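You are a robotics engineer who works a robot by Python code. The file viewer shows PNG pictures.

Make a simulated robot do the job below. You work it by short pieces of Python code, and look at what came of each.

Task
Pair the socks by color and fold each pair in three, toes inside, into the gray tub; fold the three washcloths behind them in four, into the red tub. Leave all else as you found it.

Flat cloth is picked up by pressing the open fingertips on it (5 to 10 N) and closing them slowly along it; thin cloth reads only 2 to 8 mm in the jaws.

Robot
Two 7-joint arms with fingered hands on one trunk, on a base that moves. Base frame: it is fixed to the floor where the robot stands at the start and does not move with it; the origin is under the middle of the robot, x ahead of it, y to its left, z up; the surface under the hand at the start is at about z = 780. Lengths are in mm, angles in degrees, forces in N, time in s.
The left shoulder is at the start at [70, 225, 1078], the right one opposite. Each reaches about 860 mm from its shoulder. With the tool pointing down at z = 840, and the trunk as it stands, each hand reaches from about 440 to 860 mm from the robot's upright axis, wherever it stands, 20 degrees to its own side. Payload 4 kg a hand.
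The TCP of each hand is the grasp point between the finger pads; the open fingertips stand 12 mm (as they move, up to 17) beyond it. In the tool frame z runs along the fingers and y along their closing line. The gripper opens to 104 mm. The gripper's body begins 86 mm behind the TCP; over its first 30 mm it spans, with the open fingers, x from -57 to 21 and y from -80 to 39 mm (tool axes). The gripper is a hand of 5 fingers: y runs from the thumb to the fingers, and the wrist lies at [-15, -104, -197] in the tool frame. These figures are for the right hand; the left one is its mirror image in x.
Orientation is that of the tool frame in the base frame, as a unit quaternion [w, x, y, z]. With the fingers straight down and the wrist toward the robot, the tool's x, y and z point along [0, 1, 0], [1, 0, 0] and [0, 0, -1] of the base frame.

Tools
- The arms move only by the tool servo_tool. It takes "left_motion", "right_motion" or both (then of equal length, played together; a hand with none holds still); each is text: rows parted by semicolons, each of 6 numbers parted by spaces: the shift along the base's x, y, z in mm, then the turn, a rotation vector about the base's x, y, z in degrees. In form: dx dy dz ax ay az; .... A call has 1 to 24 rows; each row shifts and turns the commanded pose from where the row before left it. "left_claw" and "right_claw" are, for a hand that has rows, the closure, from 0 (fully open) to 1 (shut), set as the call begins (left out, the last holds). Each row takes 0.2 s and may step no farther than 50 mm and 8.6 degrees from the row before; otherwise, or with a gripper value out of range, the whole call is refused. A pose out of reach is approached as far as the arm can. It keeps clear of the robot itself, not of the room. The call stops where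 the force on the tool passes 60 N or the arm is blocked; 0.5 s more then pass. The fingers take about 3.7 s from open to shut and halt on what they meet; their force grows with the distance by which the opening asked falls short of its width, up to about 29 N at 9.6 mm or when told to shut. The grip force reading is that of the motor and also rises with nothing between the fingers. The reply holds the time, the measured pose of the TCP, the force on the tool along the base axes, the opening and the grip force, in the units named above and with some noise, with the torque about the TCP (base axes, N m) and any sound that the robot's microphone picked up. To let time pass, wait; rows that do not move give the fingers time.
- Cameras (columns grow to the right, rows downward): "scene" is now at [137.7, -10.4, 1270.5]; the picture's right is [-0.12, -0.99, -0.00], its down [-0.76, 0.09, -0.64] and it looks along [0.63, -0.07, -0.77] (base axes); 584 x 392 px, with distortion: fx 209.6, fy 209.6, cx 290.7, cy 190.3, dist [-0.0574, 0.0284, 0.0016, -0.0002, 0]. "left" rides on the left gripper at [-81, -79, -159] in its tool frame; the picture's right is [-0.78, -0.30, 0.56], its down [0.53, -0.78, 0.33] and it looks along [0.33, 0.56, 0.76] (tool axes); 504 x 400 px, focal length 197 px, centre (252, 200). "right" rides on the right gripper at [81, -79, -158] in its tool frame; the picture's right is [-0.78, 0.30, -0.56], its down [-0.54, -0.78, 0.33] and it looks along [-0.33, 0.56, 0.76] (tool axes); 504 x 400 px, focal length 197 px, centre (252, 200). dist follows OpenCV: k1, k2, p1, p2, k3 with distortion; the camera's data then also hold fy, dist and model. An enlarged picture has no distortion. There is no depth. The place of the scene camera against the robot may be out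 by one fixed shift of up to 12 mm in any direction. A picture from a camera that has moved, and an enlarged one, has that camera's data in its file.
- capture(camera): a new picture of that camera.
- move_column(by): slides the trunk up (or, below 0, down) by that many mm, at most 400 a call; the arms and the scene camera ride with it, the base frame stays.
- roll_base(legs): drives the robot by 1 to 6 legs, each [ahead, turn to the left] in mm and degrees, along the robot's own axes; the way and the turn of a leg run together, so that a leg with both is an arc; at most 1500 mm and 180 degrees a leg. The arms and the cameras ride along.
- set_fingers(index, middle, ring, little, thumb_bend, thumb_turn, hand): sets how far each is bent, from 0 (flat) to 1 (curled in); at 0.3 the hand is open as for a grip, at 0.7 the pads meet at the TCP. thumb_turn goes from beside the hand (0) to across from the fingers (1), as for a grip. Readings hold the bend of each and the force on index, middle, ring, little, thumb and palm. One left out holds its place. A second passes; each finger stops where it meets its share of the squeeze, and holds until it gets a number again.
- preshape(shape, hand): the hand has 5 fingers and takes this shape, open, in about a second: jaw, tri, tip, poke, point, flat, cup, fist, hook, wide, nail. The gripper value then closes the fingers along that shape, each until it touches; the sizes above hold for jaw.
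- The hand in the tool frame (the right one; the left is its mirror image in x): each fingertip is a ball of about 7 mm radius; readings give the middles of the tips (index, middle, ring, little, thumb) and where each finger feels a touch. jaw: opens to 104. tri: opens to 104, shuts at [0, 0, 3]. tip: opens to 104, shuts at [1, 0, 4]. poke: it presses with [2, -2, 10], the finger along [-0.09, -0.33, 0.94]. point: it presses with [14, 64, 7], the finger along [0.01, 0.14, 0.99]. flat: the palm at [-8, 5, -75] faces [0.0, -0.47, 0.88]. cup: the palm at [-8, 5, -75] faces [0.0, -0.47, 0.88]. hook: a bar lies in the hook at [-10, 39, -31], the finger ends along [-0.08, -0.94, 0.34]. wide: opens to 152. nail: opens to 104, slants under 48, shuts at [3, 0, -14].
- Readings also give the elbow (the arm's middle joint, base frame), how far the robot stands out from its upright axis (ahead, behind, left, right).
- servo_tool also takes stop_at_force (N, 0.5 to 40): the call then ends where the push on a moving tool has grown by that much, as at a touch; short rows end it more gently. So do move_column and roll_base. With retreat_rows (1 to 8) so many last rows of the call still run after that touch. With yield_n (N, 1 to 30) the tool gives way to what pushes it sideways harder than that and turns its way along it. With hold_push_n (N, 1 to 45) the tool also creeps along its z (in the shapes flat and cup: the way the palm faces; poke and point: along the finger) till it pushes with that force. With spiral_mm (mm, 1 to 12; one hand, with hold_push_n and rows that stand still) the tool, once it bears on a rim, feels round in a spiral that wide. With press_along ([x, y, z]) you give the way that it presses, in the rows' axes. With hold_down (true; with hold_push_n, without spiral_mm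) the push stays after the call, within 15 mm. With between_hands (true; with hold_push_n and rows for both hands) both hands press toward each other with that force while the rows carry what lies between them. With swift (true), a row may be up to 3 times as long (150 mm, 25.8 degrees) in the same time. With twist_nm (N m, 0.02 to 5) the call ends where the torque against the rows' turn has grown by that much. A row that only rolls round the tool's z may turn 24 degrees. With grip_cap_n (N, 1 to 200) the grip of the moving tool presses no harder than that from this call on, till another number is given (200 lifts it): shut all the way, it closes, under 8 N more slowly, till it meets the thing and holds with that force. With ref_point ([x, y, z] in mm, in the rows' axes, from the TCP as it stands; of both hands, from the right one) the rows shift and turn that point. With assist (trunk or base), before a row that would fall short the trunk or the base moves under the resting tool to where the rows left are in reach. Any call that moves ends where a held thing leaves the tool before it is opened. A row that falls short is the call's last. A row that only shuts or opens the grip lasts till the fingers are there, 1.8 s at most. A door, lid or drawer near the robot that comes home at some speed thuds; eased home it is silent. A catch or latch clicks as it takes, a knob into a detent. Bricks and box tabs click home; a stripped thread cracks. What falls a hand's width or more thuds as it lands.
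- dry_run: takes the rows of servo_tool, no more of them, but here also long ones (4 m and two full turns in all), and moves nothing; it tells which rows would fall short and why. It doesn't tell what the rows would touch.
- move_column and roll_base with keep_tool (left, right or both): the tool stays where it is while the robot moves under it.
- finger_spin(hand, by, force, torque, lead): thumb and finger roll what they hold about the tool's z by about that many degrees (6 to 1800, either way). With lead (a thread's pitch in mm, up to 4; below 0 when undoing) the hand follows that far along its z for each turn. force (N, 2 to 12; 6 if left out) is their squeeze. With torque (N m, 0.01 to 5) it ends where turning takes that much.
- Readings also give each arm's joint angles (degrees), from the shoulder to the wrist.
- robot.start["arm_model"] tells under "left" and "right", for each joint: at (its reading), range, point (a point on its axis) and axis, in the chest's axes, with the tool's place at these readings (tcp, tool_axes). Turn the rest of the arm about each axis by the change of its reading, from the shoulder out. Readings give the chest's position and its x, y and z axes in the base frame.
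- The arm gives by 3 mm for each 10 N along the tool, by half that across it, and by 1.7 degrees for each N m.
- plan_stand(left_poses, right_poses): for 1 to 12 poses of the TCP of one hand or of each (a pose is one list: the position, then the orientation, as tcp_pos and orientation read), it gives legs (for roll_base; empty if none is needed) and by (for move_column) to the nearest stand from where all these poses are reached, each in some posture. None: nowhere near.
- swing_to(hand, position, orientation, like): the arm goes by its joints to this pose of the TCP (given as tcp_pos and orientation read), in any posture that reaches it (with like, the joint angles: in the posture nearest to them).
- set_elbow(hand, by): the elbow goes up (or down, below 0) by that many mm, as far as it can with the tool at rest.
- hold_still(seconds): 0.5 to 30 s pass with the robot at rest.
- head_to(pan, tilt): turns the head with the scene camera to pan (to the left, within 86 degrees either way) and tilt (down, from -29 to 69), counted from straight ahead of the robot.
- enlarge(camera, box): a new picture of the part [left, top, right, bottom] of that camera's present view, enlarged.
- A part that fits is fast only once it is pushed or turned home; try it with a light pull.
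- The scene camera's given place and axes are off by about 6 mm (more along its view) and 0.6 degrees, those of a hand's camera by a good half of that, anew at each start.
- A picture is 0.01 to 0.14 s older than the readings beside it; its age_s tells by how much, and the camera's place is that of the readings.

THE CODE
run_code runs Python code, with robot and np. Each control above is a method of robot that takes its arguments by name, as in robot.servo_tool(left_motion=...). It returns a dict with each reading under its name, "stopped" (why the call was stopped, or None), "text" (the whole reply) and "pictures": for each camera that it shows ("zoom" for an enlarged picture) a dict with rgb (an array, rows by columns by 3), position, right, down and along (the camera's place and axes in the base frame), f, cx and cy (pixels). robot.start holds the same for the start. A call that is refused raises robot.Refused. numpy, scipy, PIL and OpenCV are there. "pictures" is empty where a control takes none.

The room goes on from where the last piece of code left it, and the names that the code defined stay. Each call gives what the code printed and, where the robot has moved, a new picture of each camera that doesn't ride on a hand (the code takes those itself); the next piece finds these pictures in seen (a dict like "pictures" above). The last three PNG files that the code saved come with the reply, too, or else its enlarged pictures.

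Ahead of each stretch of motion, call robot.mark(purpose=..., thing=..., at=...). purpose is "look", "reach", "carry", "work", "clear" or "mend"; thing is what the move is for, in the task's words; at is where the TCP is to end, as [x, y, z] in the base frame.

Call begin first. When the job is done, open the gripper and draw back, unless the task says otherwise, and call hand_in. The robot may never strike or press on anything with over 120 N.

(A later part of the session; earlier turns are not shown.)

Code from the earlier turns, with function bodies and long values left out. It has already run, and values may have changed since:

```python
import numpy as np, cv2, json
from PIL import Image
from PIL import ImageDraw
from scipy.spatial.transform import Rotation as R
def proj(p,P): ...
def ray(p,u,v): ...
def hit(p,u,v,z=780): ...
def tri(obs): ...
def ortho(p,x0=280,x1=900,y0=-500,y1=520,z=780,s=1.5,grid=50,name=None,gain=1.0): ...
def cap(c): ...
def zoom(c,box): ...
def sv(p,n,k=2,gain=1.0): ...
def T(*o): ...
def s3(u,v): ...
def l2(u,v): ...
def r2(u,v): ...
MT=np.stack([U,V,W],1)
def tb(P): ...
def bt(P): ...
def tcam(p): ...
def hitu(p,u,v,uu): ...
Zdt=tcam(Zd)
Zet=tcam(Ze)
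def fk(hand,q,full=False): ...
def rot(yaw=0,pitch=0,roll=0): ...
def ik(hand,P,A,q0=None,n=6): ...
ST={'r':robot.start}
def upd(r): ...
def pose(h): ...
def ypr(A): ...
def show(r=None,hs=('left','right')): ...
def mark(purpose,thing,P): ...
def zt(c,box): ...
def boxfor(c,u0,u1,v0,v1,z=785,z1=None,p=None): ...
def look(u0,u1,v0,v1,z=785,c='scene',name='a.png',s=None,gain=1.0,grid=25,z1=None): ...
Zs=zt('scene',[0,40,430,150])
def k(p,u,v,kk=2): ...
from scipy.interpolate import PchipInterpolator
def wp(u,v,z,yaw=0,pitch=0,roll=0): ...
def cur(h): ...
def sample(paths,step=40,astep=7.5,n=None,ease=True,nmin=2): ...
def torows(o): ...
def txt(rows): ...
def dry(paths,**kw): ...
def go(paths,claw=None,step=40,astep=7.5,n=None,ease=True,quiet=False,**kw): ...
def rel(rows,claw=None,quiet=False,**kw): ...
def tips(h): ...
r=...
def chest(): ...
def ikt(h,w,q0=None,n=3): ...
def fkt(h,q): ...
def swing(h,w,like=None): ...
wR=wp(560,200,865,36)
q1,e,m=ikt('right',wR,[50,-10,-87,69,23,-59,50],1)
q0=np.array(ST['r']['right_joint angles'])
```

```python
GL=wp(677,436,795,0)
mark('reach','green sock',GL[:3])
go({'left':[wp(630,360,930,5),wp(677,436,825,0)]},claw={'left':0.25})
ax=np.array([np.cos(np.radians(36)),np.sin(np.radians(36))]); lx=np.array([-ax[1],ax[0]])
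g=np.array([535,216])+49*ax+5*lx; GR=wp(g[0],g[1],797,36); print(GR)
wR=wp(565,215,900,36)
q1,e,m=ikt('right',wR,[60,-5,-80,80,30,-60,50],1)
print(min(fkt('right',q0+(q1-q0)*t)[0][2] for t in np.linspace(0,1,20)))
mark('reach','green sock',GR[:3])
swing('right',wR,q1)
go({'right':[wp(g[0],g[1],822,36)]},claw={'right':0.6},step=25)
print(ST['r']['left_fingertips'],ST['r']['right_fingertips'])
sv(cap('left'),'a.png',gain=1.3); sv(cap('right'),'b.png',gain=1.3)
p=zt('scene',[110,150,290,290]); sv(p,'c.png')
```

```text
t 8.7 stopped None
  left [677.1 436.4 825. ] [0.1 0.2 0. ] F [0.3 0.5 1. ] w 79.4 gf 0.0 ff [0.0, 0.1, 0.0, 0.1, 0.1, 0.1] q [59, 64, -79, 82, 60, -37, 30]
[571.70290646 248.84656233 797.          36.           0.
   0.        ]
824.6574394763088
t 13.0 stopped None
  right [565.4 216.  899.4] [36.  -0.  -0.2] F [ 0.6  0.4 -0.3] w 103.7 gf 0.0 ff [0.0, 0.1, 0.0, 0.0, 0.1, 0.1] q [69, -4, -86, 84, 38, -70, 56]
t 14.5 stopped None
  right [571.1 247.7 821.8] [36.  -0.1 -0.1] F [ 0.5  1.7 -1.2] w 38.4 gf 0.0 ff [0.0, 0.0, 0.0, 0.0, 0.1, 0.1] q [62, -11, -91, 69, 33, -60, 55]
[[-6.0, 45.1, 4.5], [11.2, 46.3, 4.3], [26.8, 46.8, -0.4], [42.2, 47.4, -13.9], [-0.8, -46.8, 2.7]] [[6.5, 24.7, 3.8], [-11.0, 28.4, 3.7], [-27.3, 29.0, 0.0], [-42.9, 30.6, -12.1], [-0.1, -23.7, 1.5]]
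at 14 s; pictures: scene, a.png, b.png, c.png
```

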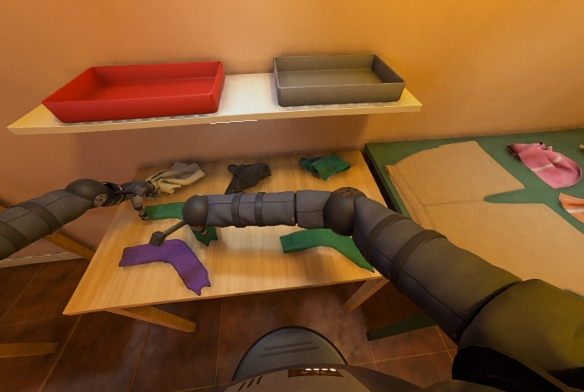

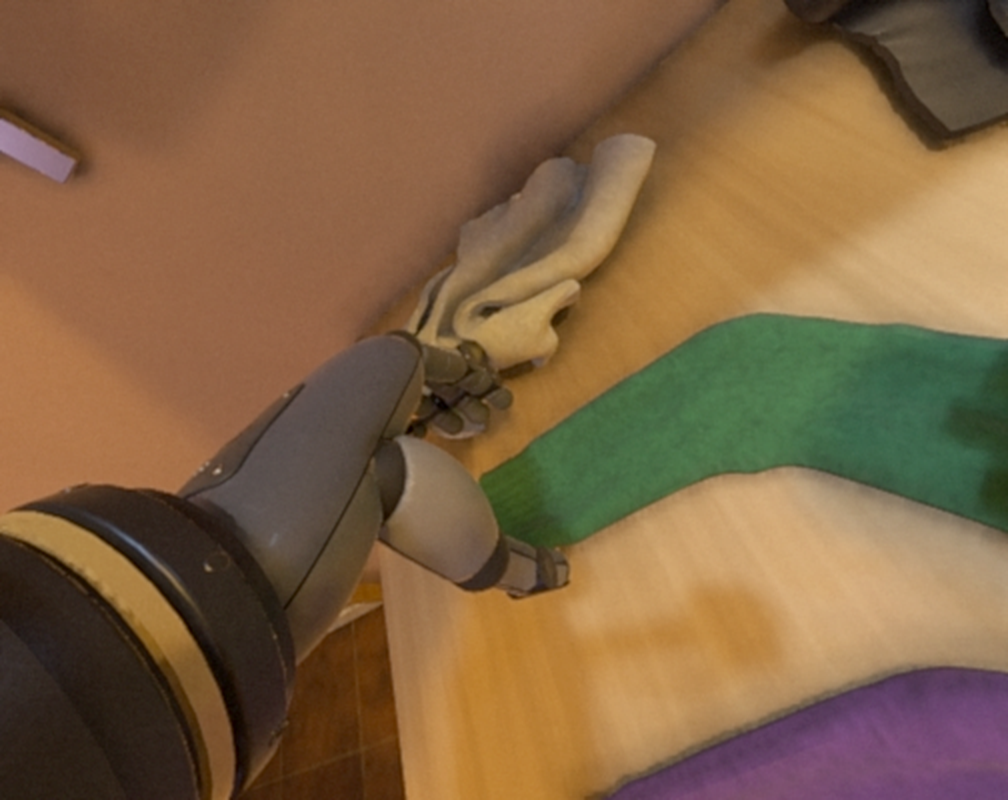

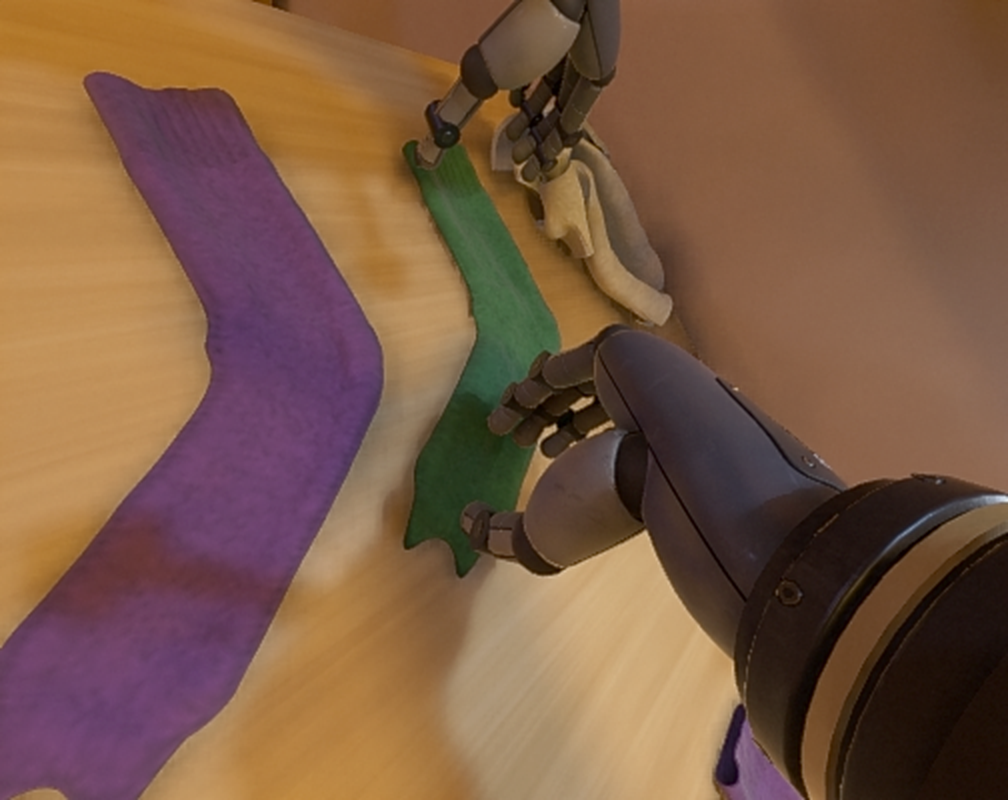

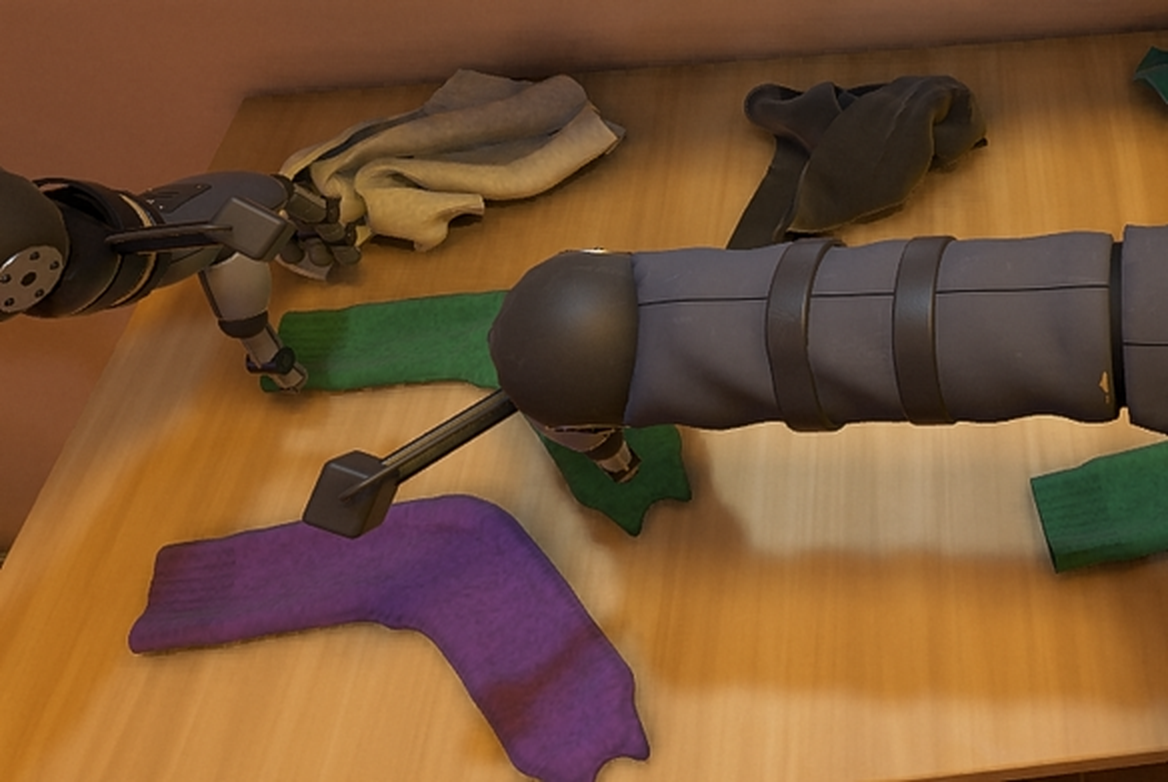

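```python
def omap(p,u0,u1,v0,v1,z=785,s=None,gain=1.0,grid=25,pts=(),hands=('left','right')):
    s=s or min(700/(v1-v0),700/(u1-u0))
    im=ortho(p,u0,u1,v0,v1,z,s=s,grid=grid,gain=gain); d=ImageDraw.Draw(im)
    for h in hands:
        for t in tips(h):
            x,y=(v1-t[1])*s,(u1-t[0])*s; d.ellipse([x-7*s,y-7*s,x+7*s,y+7*s],outline=(255,0,0) if h=='left' else (0,255,255))
    for t in pts:
        x,y=(v1-t[1])*s,(u1-t[0])*s; d.line([x-6,y,x+6,y],fill=(255,255,0)); d.line([x,y-6,x,y+6],fill=(255,255,0))
    return im
def side(ims,name):
    H=max(i.height for i in ims); o=Image.new('RGB',(sum(i.width for i in ims)+5*len(ims),H)); x=0
    for i in ims: o.paste(i,(x,0)); x+=i.width+5
    o.save(name)
pl=tcam(cap('left')); pr=tcam(cap('right'))
side([omap(pl,500,760,180,520,786,gain=1.3),omap(pr,500,760,180,520,786,gain=1.3)],'a.png')
ps=tcam(p) if False else p
for h in ['left','right']: print(proj(ps,tips(h)).round()*2)
```

```text
[[346. 258.]
 [320. 260.]
 [290. 256.]
 [254. 244.]
 [290. 378.]]
[[568. 418.]
 [594. 396.]
 [616. 376.]
 [632. 348.]
 [618. 464.]]
at 14 s; pictures: a.png
```

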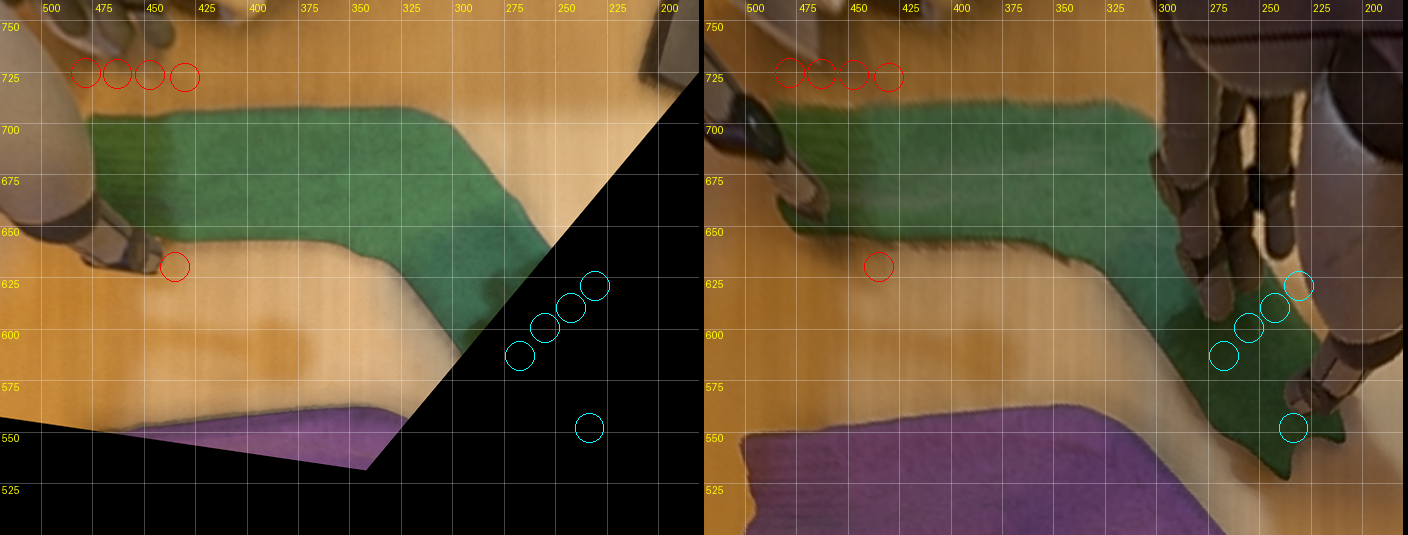

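```python
Z3=np.zeros(3)
r=rel({'left':[[0,0,-14],[-1,0,-9]],'right':[[2,2,-11],[1,1,-7]]})
r=rel({'left':[Z3]*5,'right':[Z3]*5},hold_push_n=6); print(r['text'][:1800])
```

```text
t 15.3 stopped None
  left [675.8 436.1 801.7] [0.1 0.2 0. ] F [-0.4  0.4  0.2] w 79.4 gf 0.0 ff [0.0, 0.1, 0.1, 0.0, 0.1, 0.0] q [58, 62, -81, 79, 59, -34, 31]
  right [574.5 250.4 804. ] [35.8 -0.1 -0.1] F [1.4 0.9 0. ] w 41.6 gf 0.0 ff [0.0, 0.0, 0.0, 0.1, 0.1, 0.1] q [61, -12, -92, 65, 32, -58, 55]
t 16.8 stopped None
  left [676.2 436.1 791.4] [0.1 0.4 0.1] F [-1.2  1.   3.5] w 79.0 gf 0.1 ff [0.0, 2.6, 0.0, 0.0, 0.2, 0.0] q [57, 61, -81, 78, 58, -32, 31]
  right [574.4 250.8 793. ] [35.8  0.1 -0.1] F [0.9 1.  1.6] w 41.9 gf 0.1 ff [0.1, 0.1, 0.1, 0.0, 0.1, 0.1] q [60, -13, -92, 63, 32, -56, 54]
clock: 16.8
left_tcp_pos: [767.9, 240.2, 791.4]
left_orientation: [0.002, 0.795, 0.606, 0.003]
left_ft_force: [-0.9, 1.3, 3.5]
left_mean force: [-0.45, 0.66, 0.82]
left_wrist_torque: [-0.11, -0.17, 0.02]
left_grip_width: 79.0
left_grip_force: 0.1
left_shape: jaw
left_bend: [0.4, 0.4, 0.4, 0.4, 0.39, 0.99]
left_finger forces: [0.0, 2.6, 0.0, 0.0, 0.2, 0.0]
left_fingertips: [[-6.0, 45.1, 4.5], [11.2, 46.3, 4.3], [26.8, 46.8, -0.4], [42.2, 47.4, -13.9], [-0.8, -46.8, 2.7]]
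left_touch: [-, [9.7, 45.4, 11.1], -, -, -]
left_joint angles: [56.8, 61.2, -81.3, 78.0, 58.1, -32.4, 31.4]
left_elbow: [422.0, 420.0, 1114.0]
right_tcp_pos: [620.5, 88.7, 793.0]
right_orientation: [0.001, 0.571, 0.821, 0.0]
right_ft_force: [1.1, 0.7, 1.6]
right_mean force: [0.33, 0.06, 0.24]
right_wrist_torque: [-0.13, 0.08, -0.01]
right_grip_width: 41.9
right_grip_force: 0.1
right_shape: jaw
right_bend: [0.54, 0.54, 0.54, 0.54, 0.53, 1.0]
right_finger forces: [0.1, 0.1, 0.1, 0.0, 0.1, 0.1]
right_fingertips: [[5.2, 27.8, 4.3], [-11.0, 28.4, 3.7], [-27.3, 29.0, 0.0], [-42.9, 30.6, -12.1], [0.2, -28.7, 2.7]]
right_joint angles: [59.7, -12.9, -92.2, 63.0, 31.5, -56.3, 54.5]
right_elbow: [377.0, -227.0, 1047.0]
left joints allow a turn about the tool's z of: [0.0, -130.0]
right joints allow a turn about the tool's z of: [10.0, -60.0]
trunk travel left (down, up): [-702.0, 238.0]
robot x, y, heading: [79.0, -11.3, -15.1]
stands out: [670.0, 270.0, 570.0, 310.0]
chest position: [79.0, -10.2, 1207.8]
chest axes: [[0.9657, -0.2598, 0.0004], [0.2598, 0.9657, 0.0], [-0.0003, 0.0001, 1.0]]
head pan, tilt: [-6.7, 50.3]
at 17 s; pictures: scene
```

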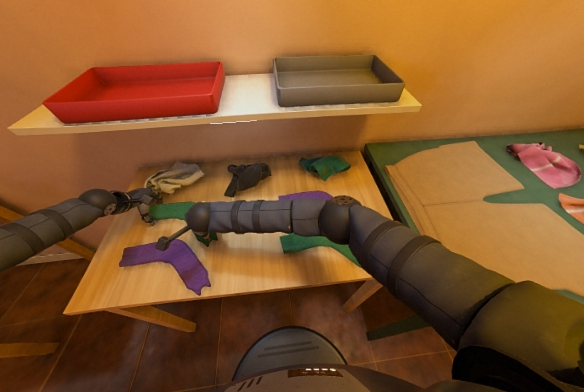

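```python
mark('reach','green sock',pose('right')[0])
r=rel({'left':[[0,0,0,0,-1.2,0],Z3,Z3],'right':[[0,0,-1.5,0.7,-1.0,0],Z3,Z3]},hold_push_n=7)
sh=[np.r_[ax*2.4,0]]*8+[Z3]*8
r=rel({'left':[Z3]*16,'right':sh},claw={'left':1,'right':1},hold_push_n=7)
print([l for l in r['text'].split('\n') if 'touch' in l or 'tips' in l])
def handzoom(h,name=None,half=70,gain=1.4,k=1.5):
    p=tcam(cap(h)); c=proj(p,pose(h)[0]); z=zoom(h,[c[0]-half,c[1]-half*.8,c[0]+half,c[1]+half*.8])
    return sv(z,name or h+'.png',k=k,gain=gain)
side([handzoom('left'),handzoom('right')],'a.png')
p=zt('scene',[110,170,250,270]); sv(p,'c.png')
sv(cap('right'),'b.png',gain=1.3)
```

```text
t 17.9 stopped None
  left [676.3 435.4 791.7] [-0.1  1.1  0.2] F [1.3 0.7 5.7] w 79.4 gf 0.0 ff [0.0, 0.1, 0.0, 0.0, 6.2, 0.1] q [56, 61, -81, 78, 57, -32, 32]
  right [573.4 251.2 792.9] [36.   1.1  0.1] F [1.8 0.1 8.5] w 40.6 gf 0.0 ff [0.0, 0.1, 0.0, 0.0, 0.0, 0.0] q [59, -12, -92, 64, 30, -56, 55]
t 21.6 stopped None
  left [674.7 434.9 793.6] [-0.1  1.3  0. ] F [-2.3 -0.1  5.8] w 0.0 gf 20.2 ff [0.0, 0.0, 0.0, 0.0, 5.7, 0.0] q [56, 62, -81, 79, 57, -32, 32]
  right [587.5 262.6 792.9] [36.1  1.4  0.2] F [-1.2 -0.3  7.3] w 0.0 gf 28.9 ff [0.0, 0.1, 0.0, 0.0, 0.0, 0.1] q [60, -16, -92, 57, 32, -53, 52]
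['left_fingertips: [[-6.1, 0.3, 2.7], [10.6, -0.4, 5.4], [27.1, -0.9, 0.9], [42.9, 2.1, -11.8], [0.8, -16.5, 5.7]]', 'left_touch: [-, -, -, -, [-2.7, -21.4, 12.2]]', 'right_fingertips: [[6.2, 3.8, 4.4], [-13.4, -0.4, 3.5], [-27.2, 0.1, 0.5], [-43.2, 1.6, -11.3], [-1.0, -7.4, 2.4]]']
at 22 s; pictures: scene, a.png, c.png, b.png
```

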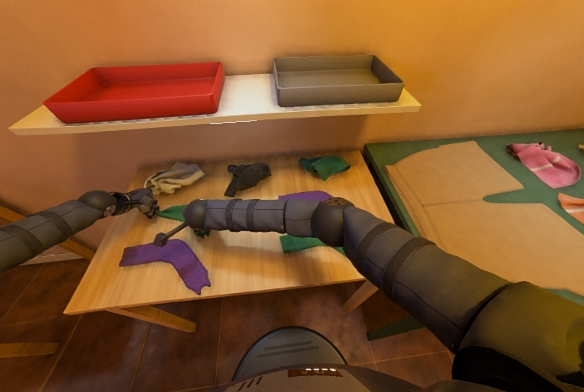

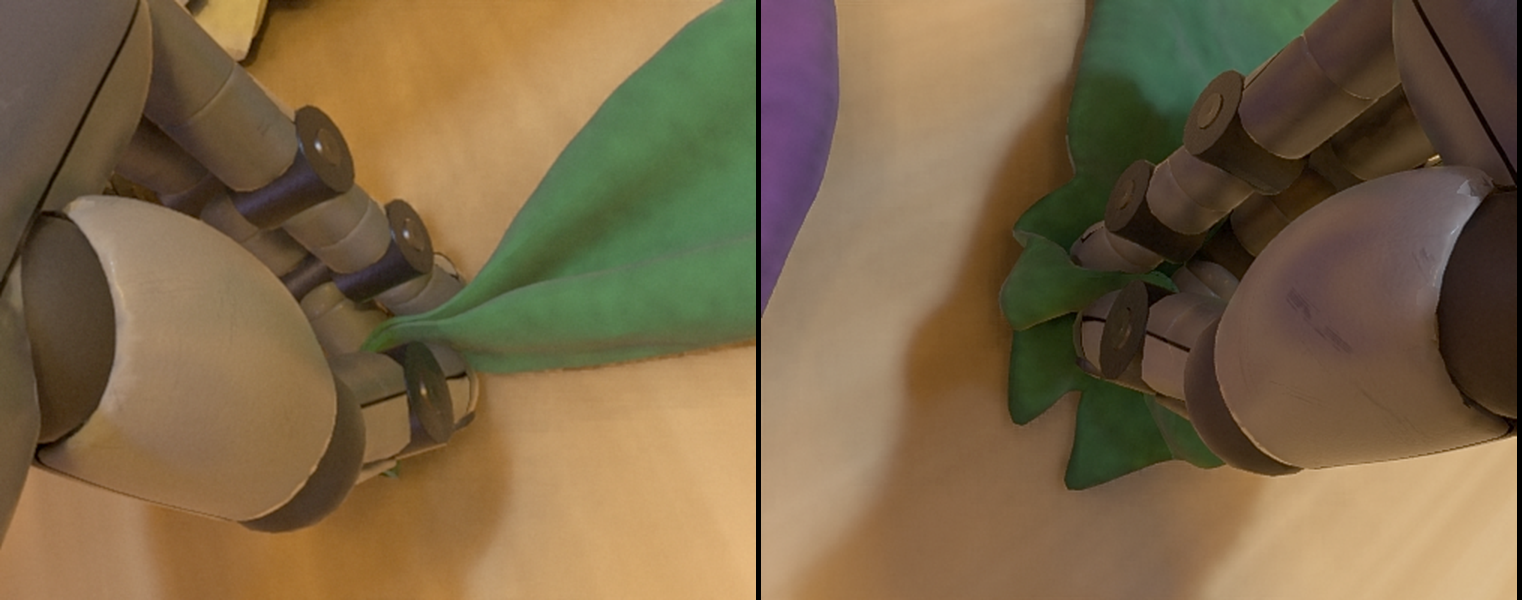

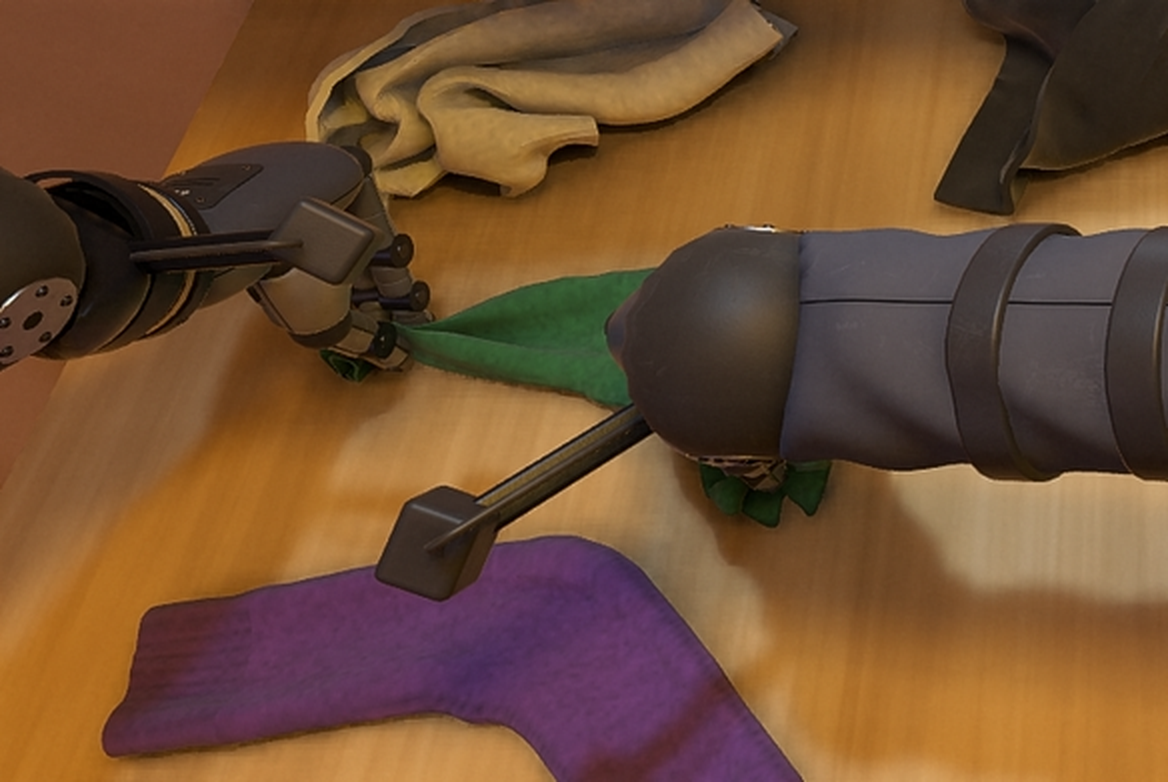

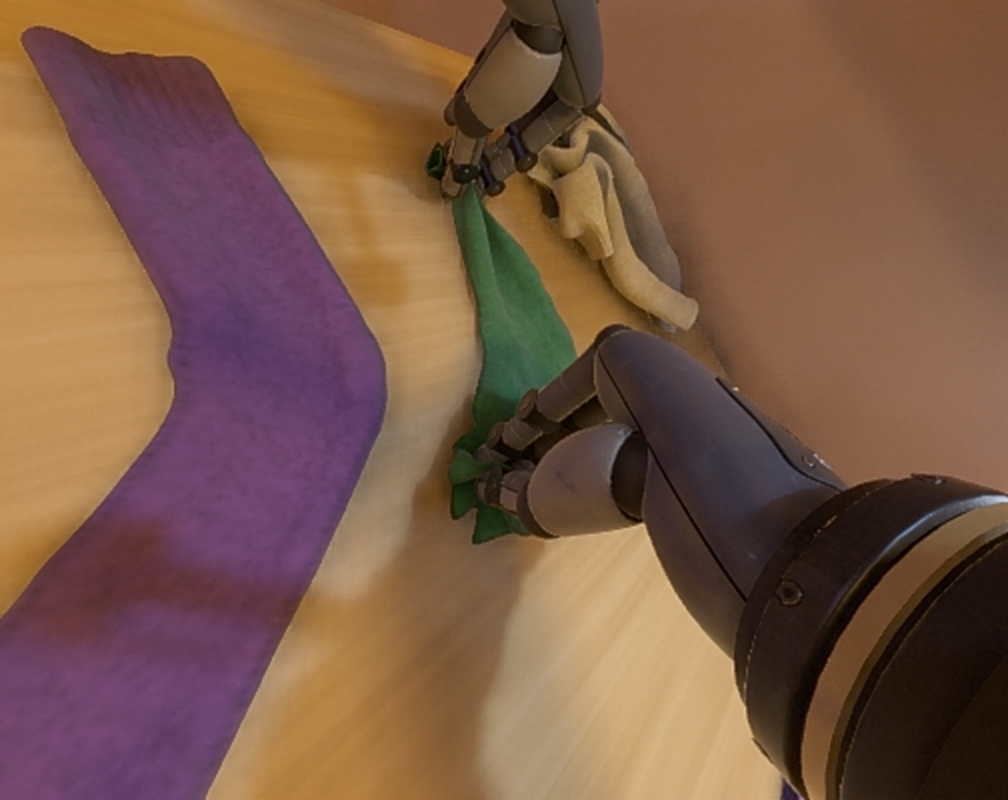

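```python
TLg=wp(516,-42,800,7.7,1); TRg=wp(455,-217.5,800,43.7,1); nrm=np.array([.945,-.328,0,0,0,0]); up=np.array([0,0,1.,0,0,0])
L=cur('left'); Rr=cur('right')
pL=[L+45*up+[5,-8,0,0,0,0], (L*.7+.3*(TLg+70*nrm))*[1,1,0,1,1,1]+925*up, (TLg+70*nrm)*[1,1,0,1,1,1]+920*up]
pR=[Rr+45*up+[5,-6,0,0,0,0], (Rr*.7+.3*(TRg+70*nrm))*[1,1,0,1,1,1]+925*up, (TRg+70*nrm)*[1,1,0,1,1,1]+920*up]
r=dry({'left':pL+[TLg],'right':pR+[TRg]})
if 'would fall short' not in r['text']:
    mark('carry','green sock',TRg[:3])
    go({'left':pL,'right':pR},step=32)
    p=zt('scene',[230,130,430,290]); sv(p,'c.png'); sv(cap('right'),'b.png',gain=1.3); sv(cap('left'),'a.png',gain=1.3)
```

```text
20 rows: every row is in reach
left fingertips at the last pose, as now bent (base frame): [[488.0, -183.0, 791.0], [489.0, -167.0, 791.0], [491.0, -151.0, 795.0], [495.0, -135.0, 807.0], [474.0, -175.0, 791.0]]
right fingertips at the last pose, as now bent (base frame): [[383.0, -325.0, 791.0], [389.0, -344.0, 791.0], [395.0, -356.0, 794.0], [404.0, -369.0, 807.0], [376.0, -337.0, 792.0]]
t 26.6 stopped None
  left [582.7 -63.8 915.2] [7.6 1.1 0.2] F [ 0.3 -1.1 -0.3] w 0.0 gf 29.1 ff [0.0, 0.0, 0.0, 0.0, 0.0, 0.0] q [67, 4, -84, 97, 29, -100, 91]
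  right [ 523.  -241.1  915.1] [43.3  0.7  0.3] F [ 1.4  0.8 -0.3] w 0.0 gf 29.2 ff [0.0, 0.0, 0.1, 0.1, 0.0, 0.0] q [67, 78, -84, 123, 75, -41, 4]
at 28 s; pictures: scene, c.png, b.png, a.png
```

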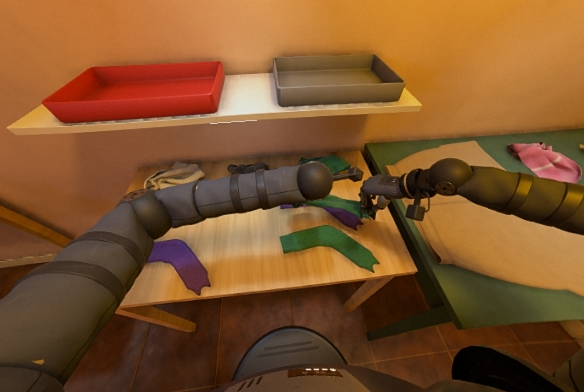

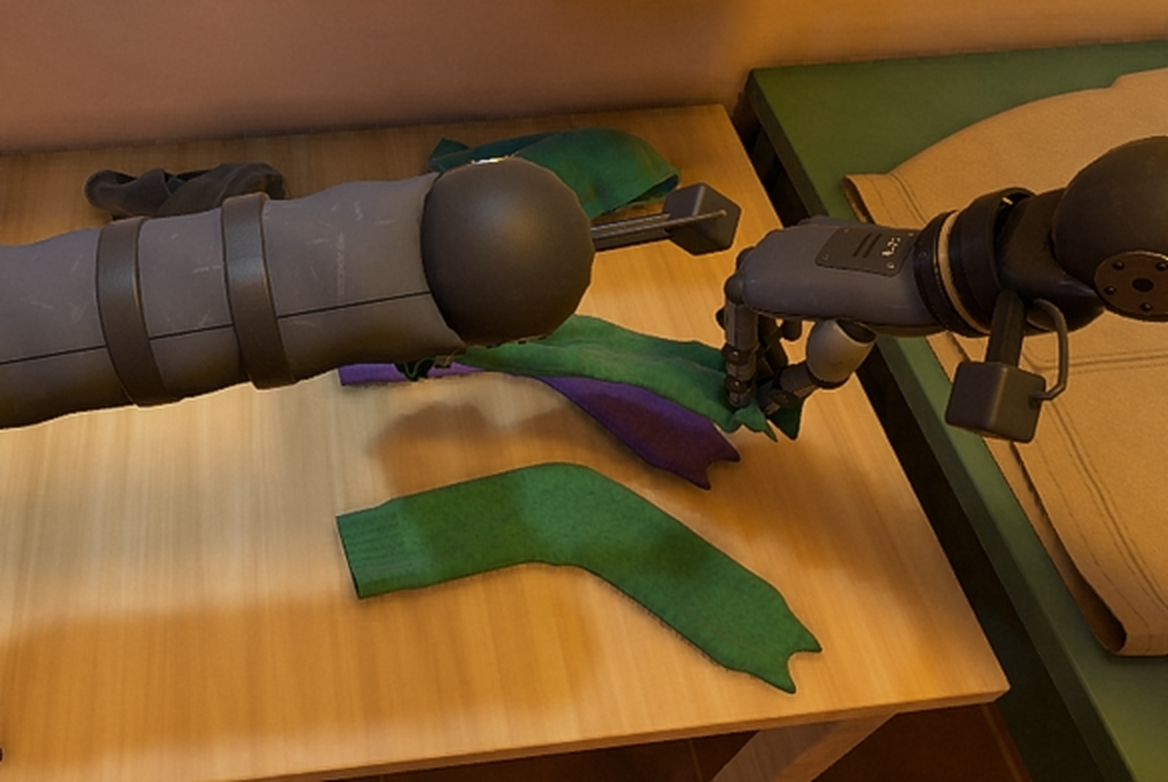

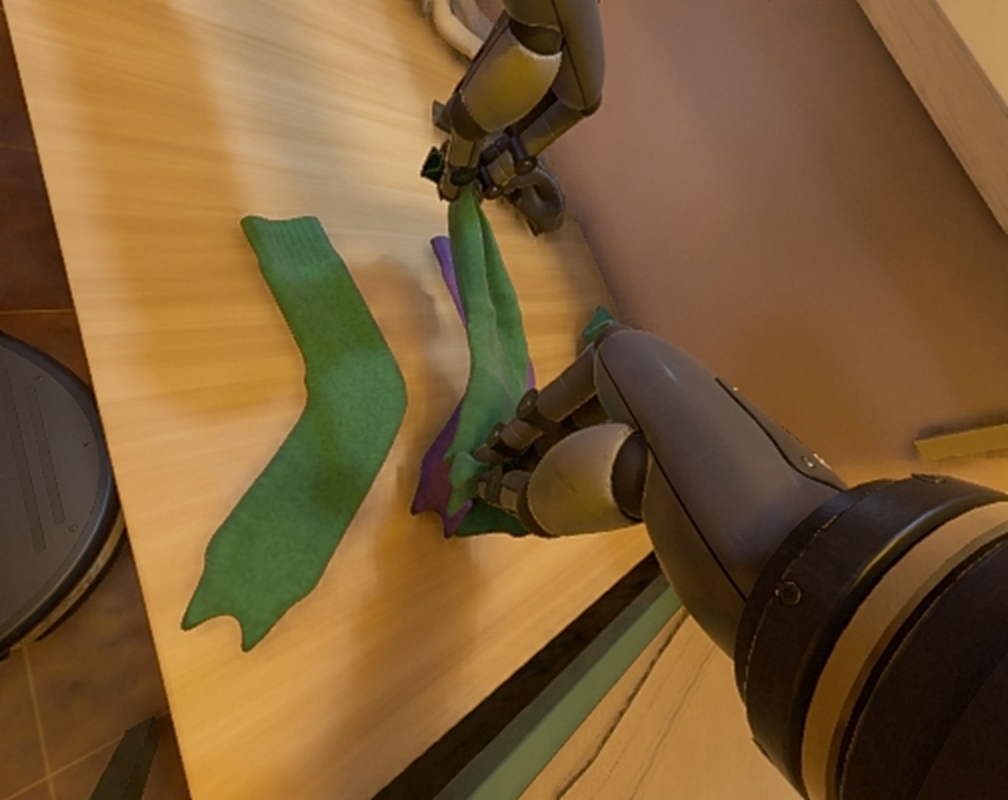

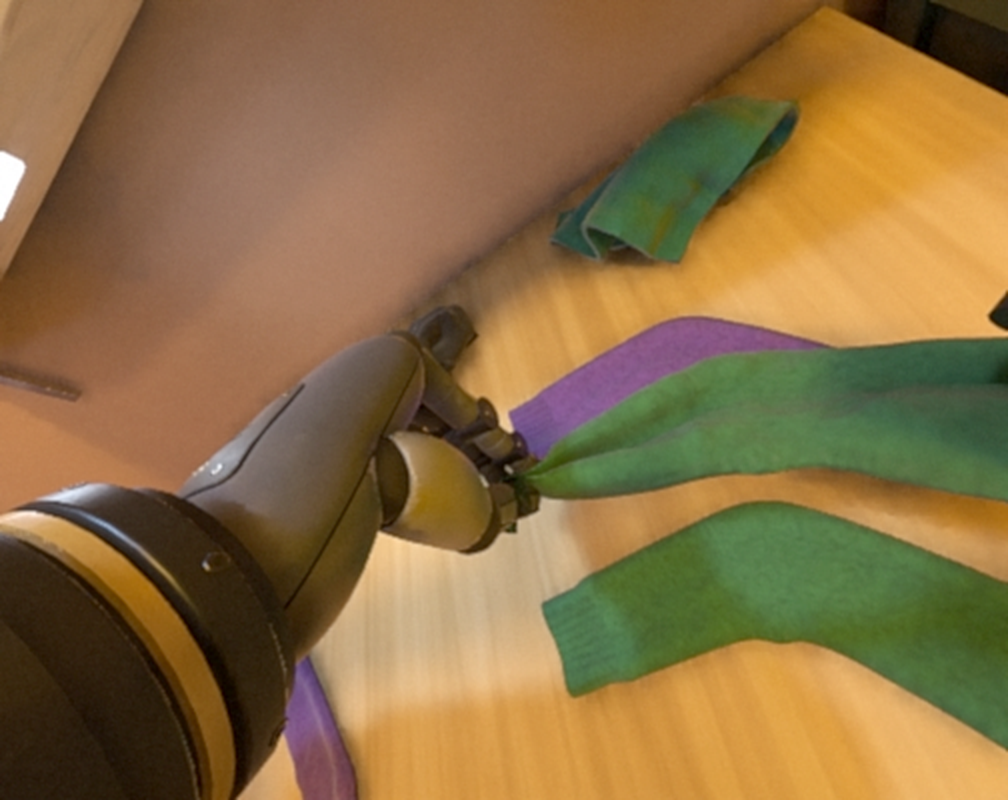

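```python
show()
def atz(w,z): w=np.array(w,float); w[2]=z; return w
mark('carry','green sock',TRg[:3])
go({'left':[atz(TLg+24*nrm,845),atz(TLg+4*nrm,812),atz(TLg,801)],'right':[atz(TRg+24*nrm,845),atz(TRg+4*nrm,812),atz(TRg,801)]},step=25)
p=zt('scene',[260,190,400,290]); sv(p,'c.png'); sv(cap('right'),'b.png',gain=1.3); sv(cap('left'),'a.png',gain=1.3)
```

```text
t 26.6 stopped None
  left [582.7 -63.8 915.2] [7.6 1.1 0.2] F [ 0.3 -1.1 -0.3] w 0.0 gf 29.1 ff [0.0, 0.0, 0.0, 0.0, 0.0, 0.0] q [67, 4, -84, 97, 29, -100, 91]
  right [ 523.  -241.1  915.1] [43.3  0.7  0.3] F [ 1.4  0.8 -0.3] w 0.0 gf 29.2 ff [0.0, 0.0, 0.1, 0.1, 0.0, 0.0] q [67, 78, -84, 123, 75, -41, 4]
t 29.5 stopped None
  left [515.9 -41.9 800.7] [ 7.9  1.  -0.4] F [-1.6  1.6  0.5] w 0.0 gf 29.1 ff [0.0, 0.0, 0.0, 0.0, 0.0, 0.0] q [55, 9, -95, 102, 17, -96, 102]
  right [ 454.9 -217.4  800.7] [44.1  1.3 -0.3] F [ 2.2 -1.8  1.3] w 0.0 gf 29.2 ff [0.0, 0.0, 0.1, 0.0, 0.1, 0.0] q [47, 76, -89, 126, 37, -28, 27]
at 31 s; pictures: scene, c.png, b.png, a.png
```

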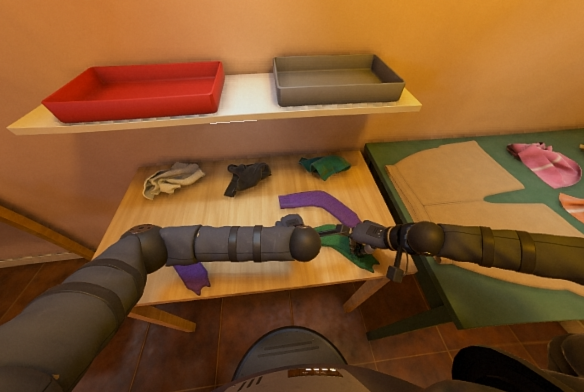

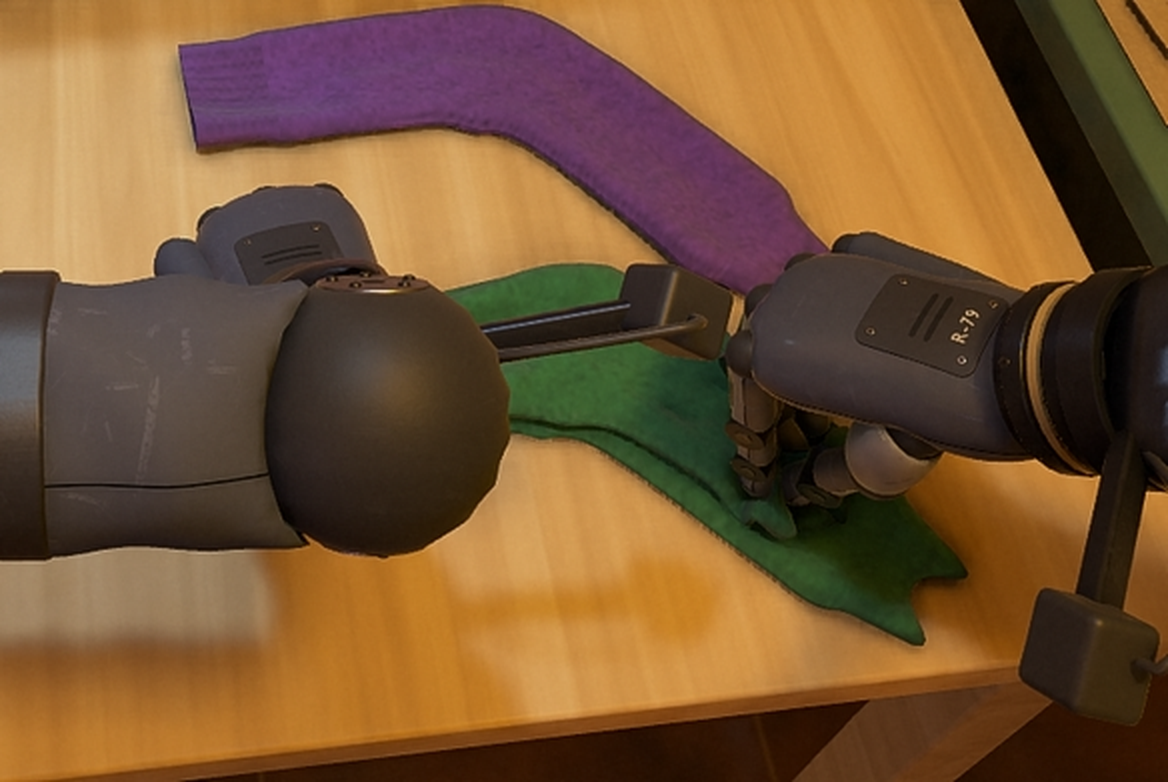

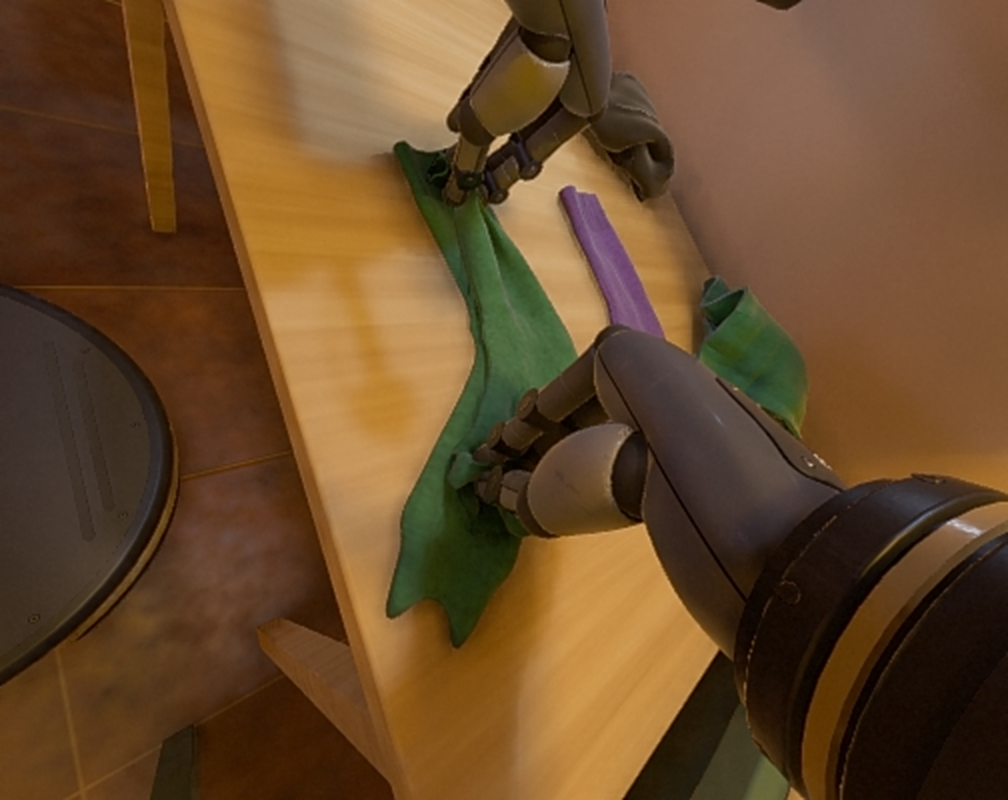

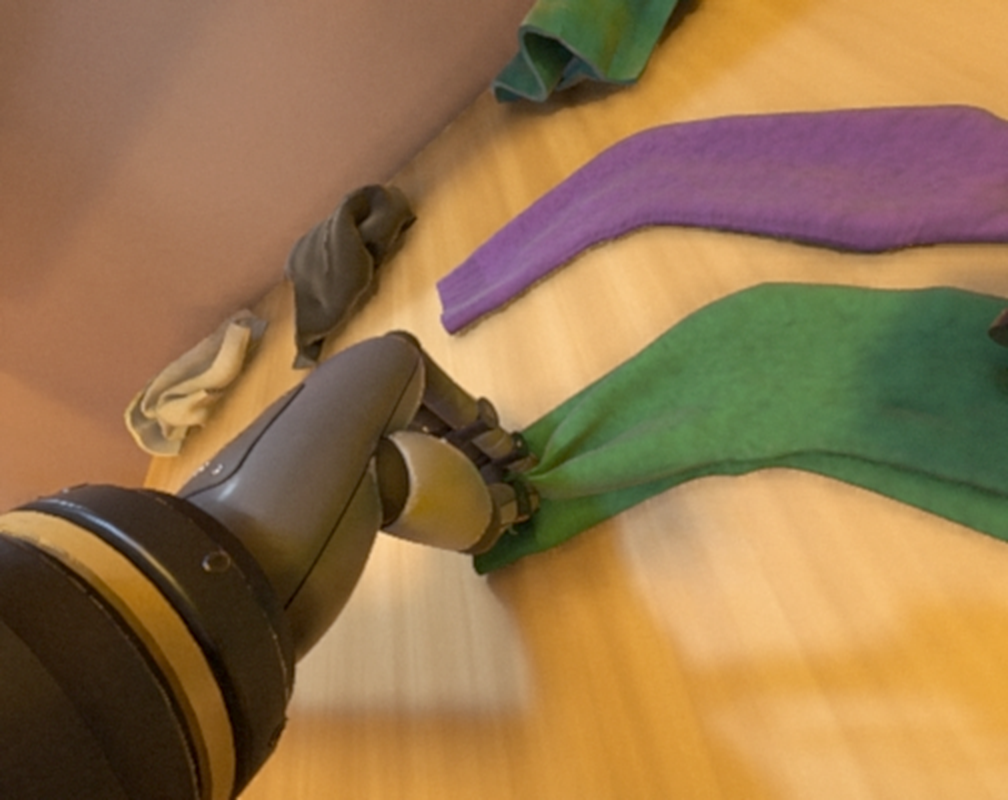

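```python
def d2(yaw): return np.array([np.cos(np.radians(yaw)),np.sin(np.radians(yaw)),0])
mark('clear','green sock',pose('right')[0]+[-20,-20,35])
r=rel({'left':[[-0.4,0,0]]*13,'right':[-d2(43.7)*2.6]*9+[Z3]*4},claw={'left':0.27,'right':0.5})
side([handzoom('left',half=90),handzoom('right',half=90)],'a.png')
p=zt('scene',[260,190,400,290]); sv(p,'c.png')
```

```text
t 33.4 stopped None
  left [511.4 -42.  800.4] [ 7.9  1.  -0.3] F [-0.8  0.6 -0.2] w 75.2 gf 0.0 ff [0.1, 0.0, 0.0, 0.0, 0.0, 0.0] q [55, 9, -95, 103, 17, -97, 102]
  right [ 438.9 -233.6  800.5] [44.3  1.2 -0.4] F [-0.3  0.2 -1.2] w 52.2 gf 0.0 ff [0.0, 0.0, 0.0, 0.0, 0.1, 0.0] q [46, 80, -90, 127, 36, -26, 26]
at 34 s; pictures: scene, right.png, a.png, c.png
```

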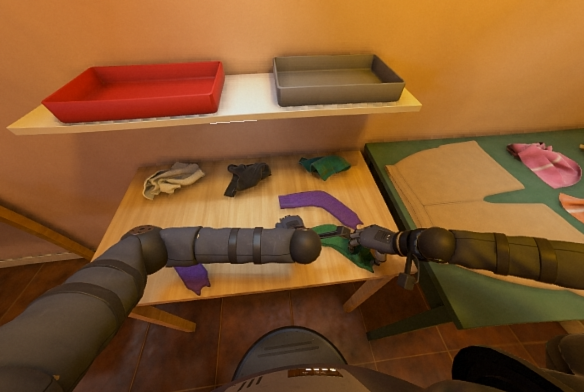

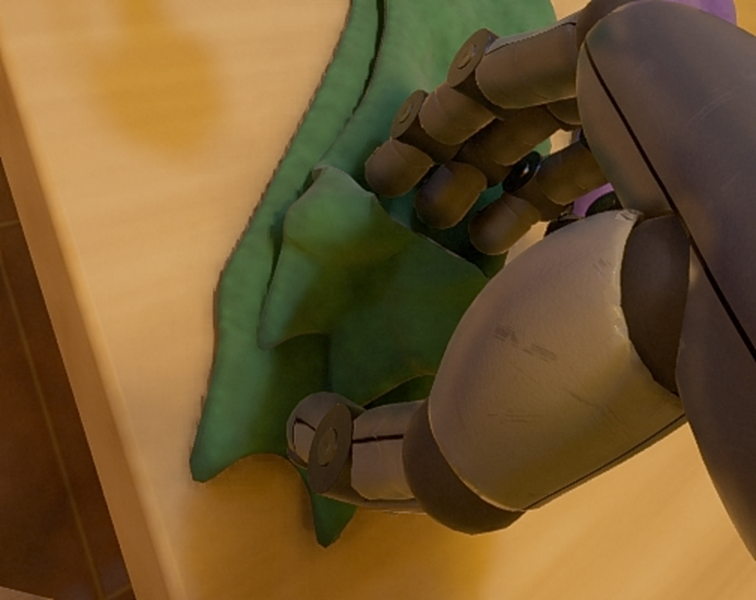

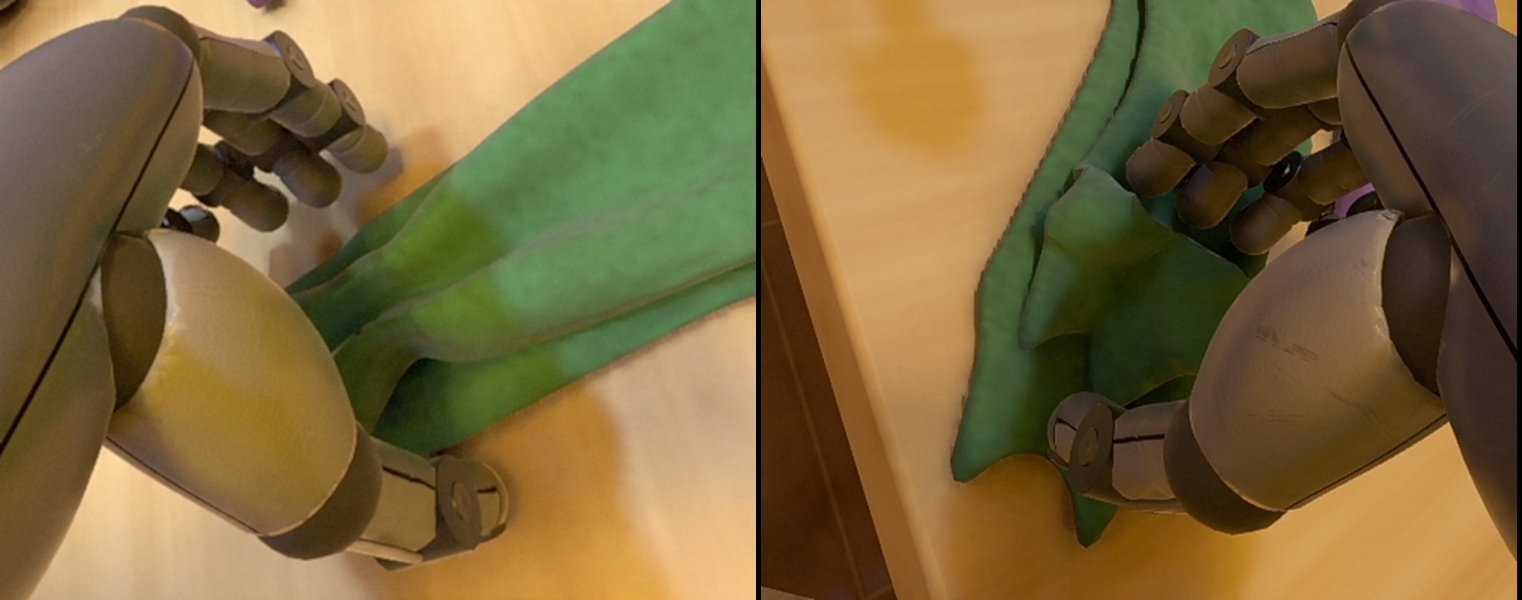

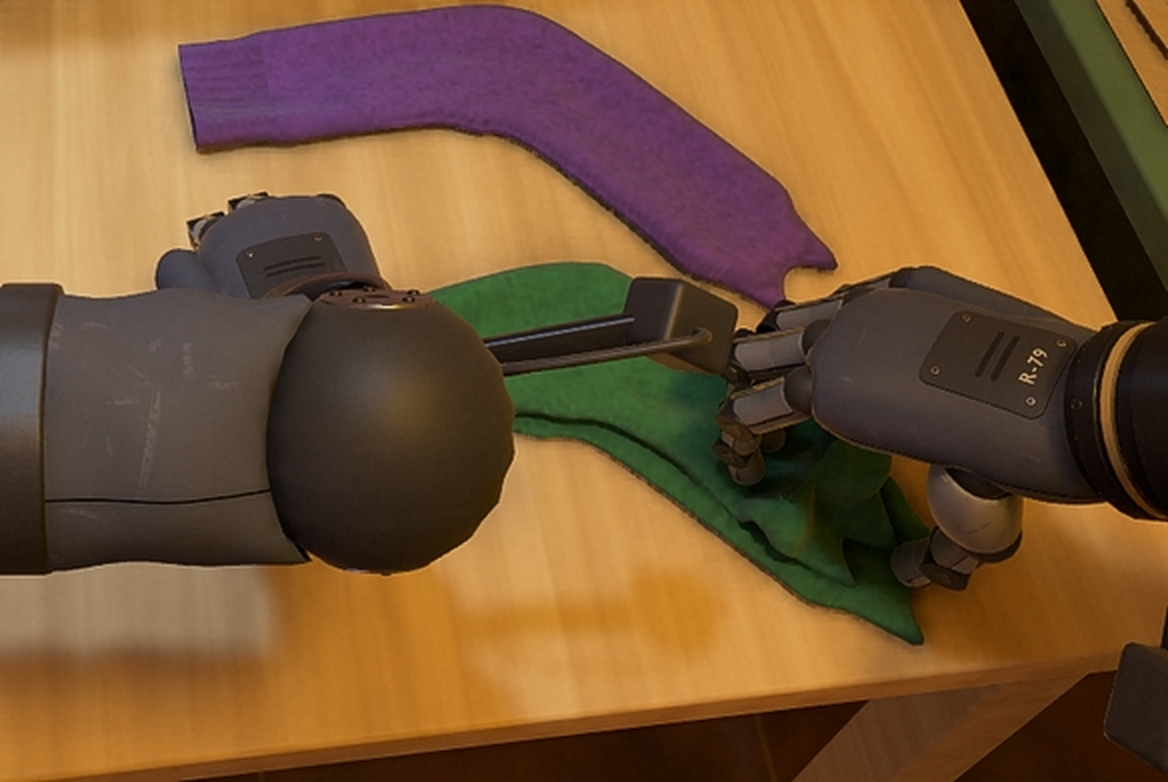

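```python
Rr=cur('right')
pL=[wp(511,-30,850,5),wp(515,200,890,-40),wp(520,462,860,-84)]
r=dry({'left':pL})
mark('clear','green sock',pL[-1][:3])
go({'left':pL,'right':[Rr+[-2,-2,14,0,0,0],Rr+[-5,-5,22,0,0,0],Rr+[-6,-6,24,0,0,0]]},claw={'left':0.62},step=45,astep=8)
p=look(370,600,-310,30,z=786,name='a.png')
sv(p,'b.png'); handzoom('right','c.png',half=110,k=2)
```

```text
16 rows: every row is in reach
left fingertips at the last pose, as now bent (base frame): [[610.0, 263.0, 857.0], [627.0, 261.0, 857.0], [644.0, 258.0, 860.0], [658.0, 257.0, 874.0], [631.0, 352.0, 858.0]]
t 37.0 stopped None
  left [519.2 461.9 861.3] [-84.   -0.    0.2] F [-1.8  0.9  0. ] w 40.0 gf 0.0 ff [0.0, 0.0, 0.0, 0.1, 0.1, 0.0] q [71, 77, -93, 78, 130, -68, -98]
  right [ 432.5 -239.7  824.9] [44.1  1.2 -0.4] F [-1.2  0.2 -0.9] w 52.2 gf 0.1 ff [0.1, 0.0, 0.0, 0.1, 0.0, 0.1] q [48, 83, -89, 130, 41, -26, 23]
at 37 s; pictures: scene, a.png, b.png, c.png
```

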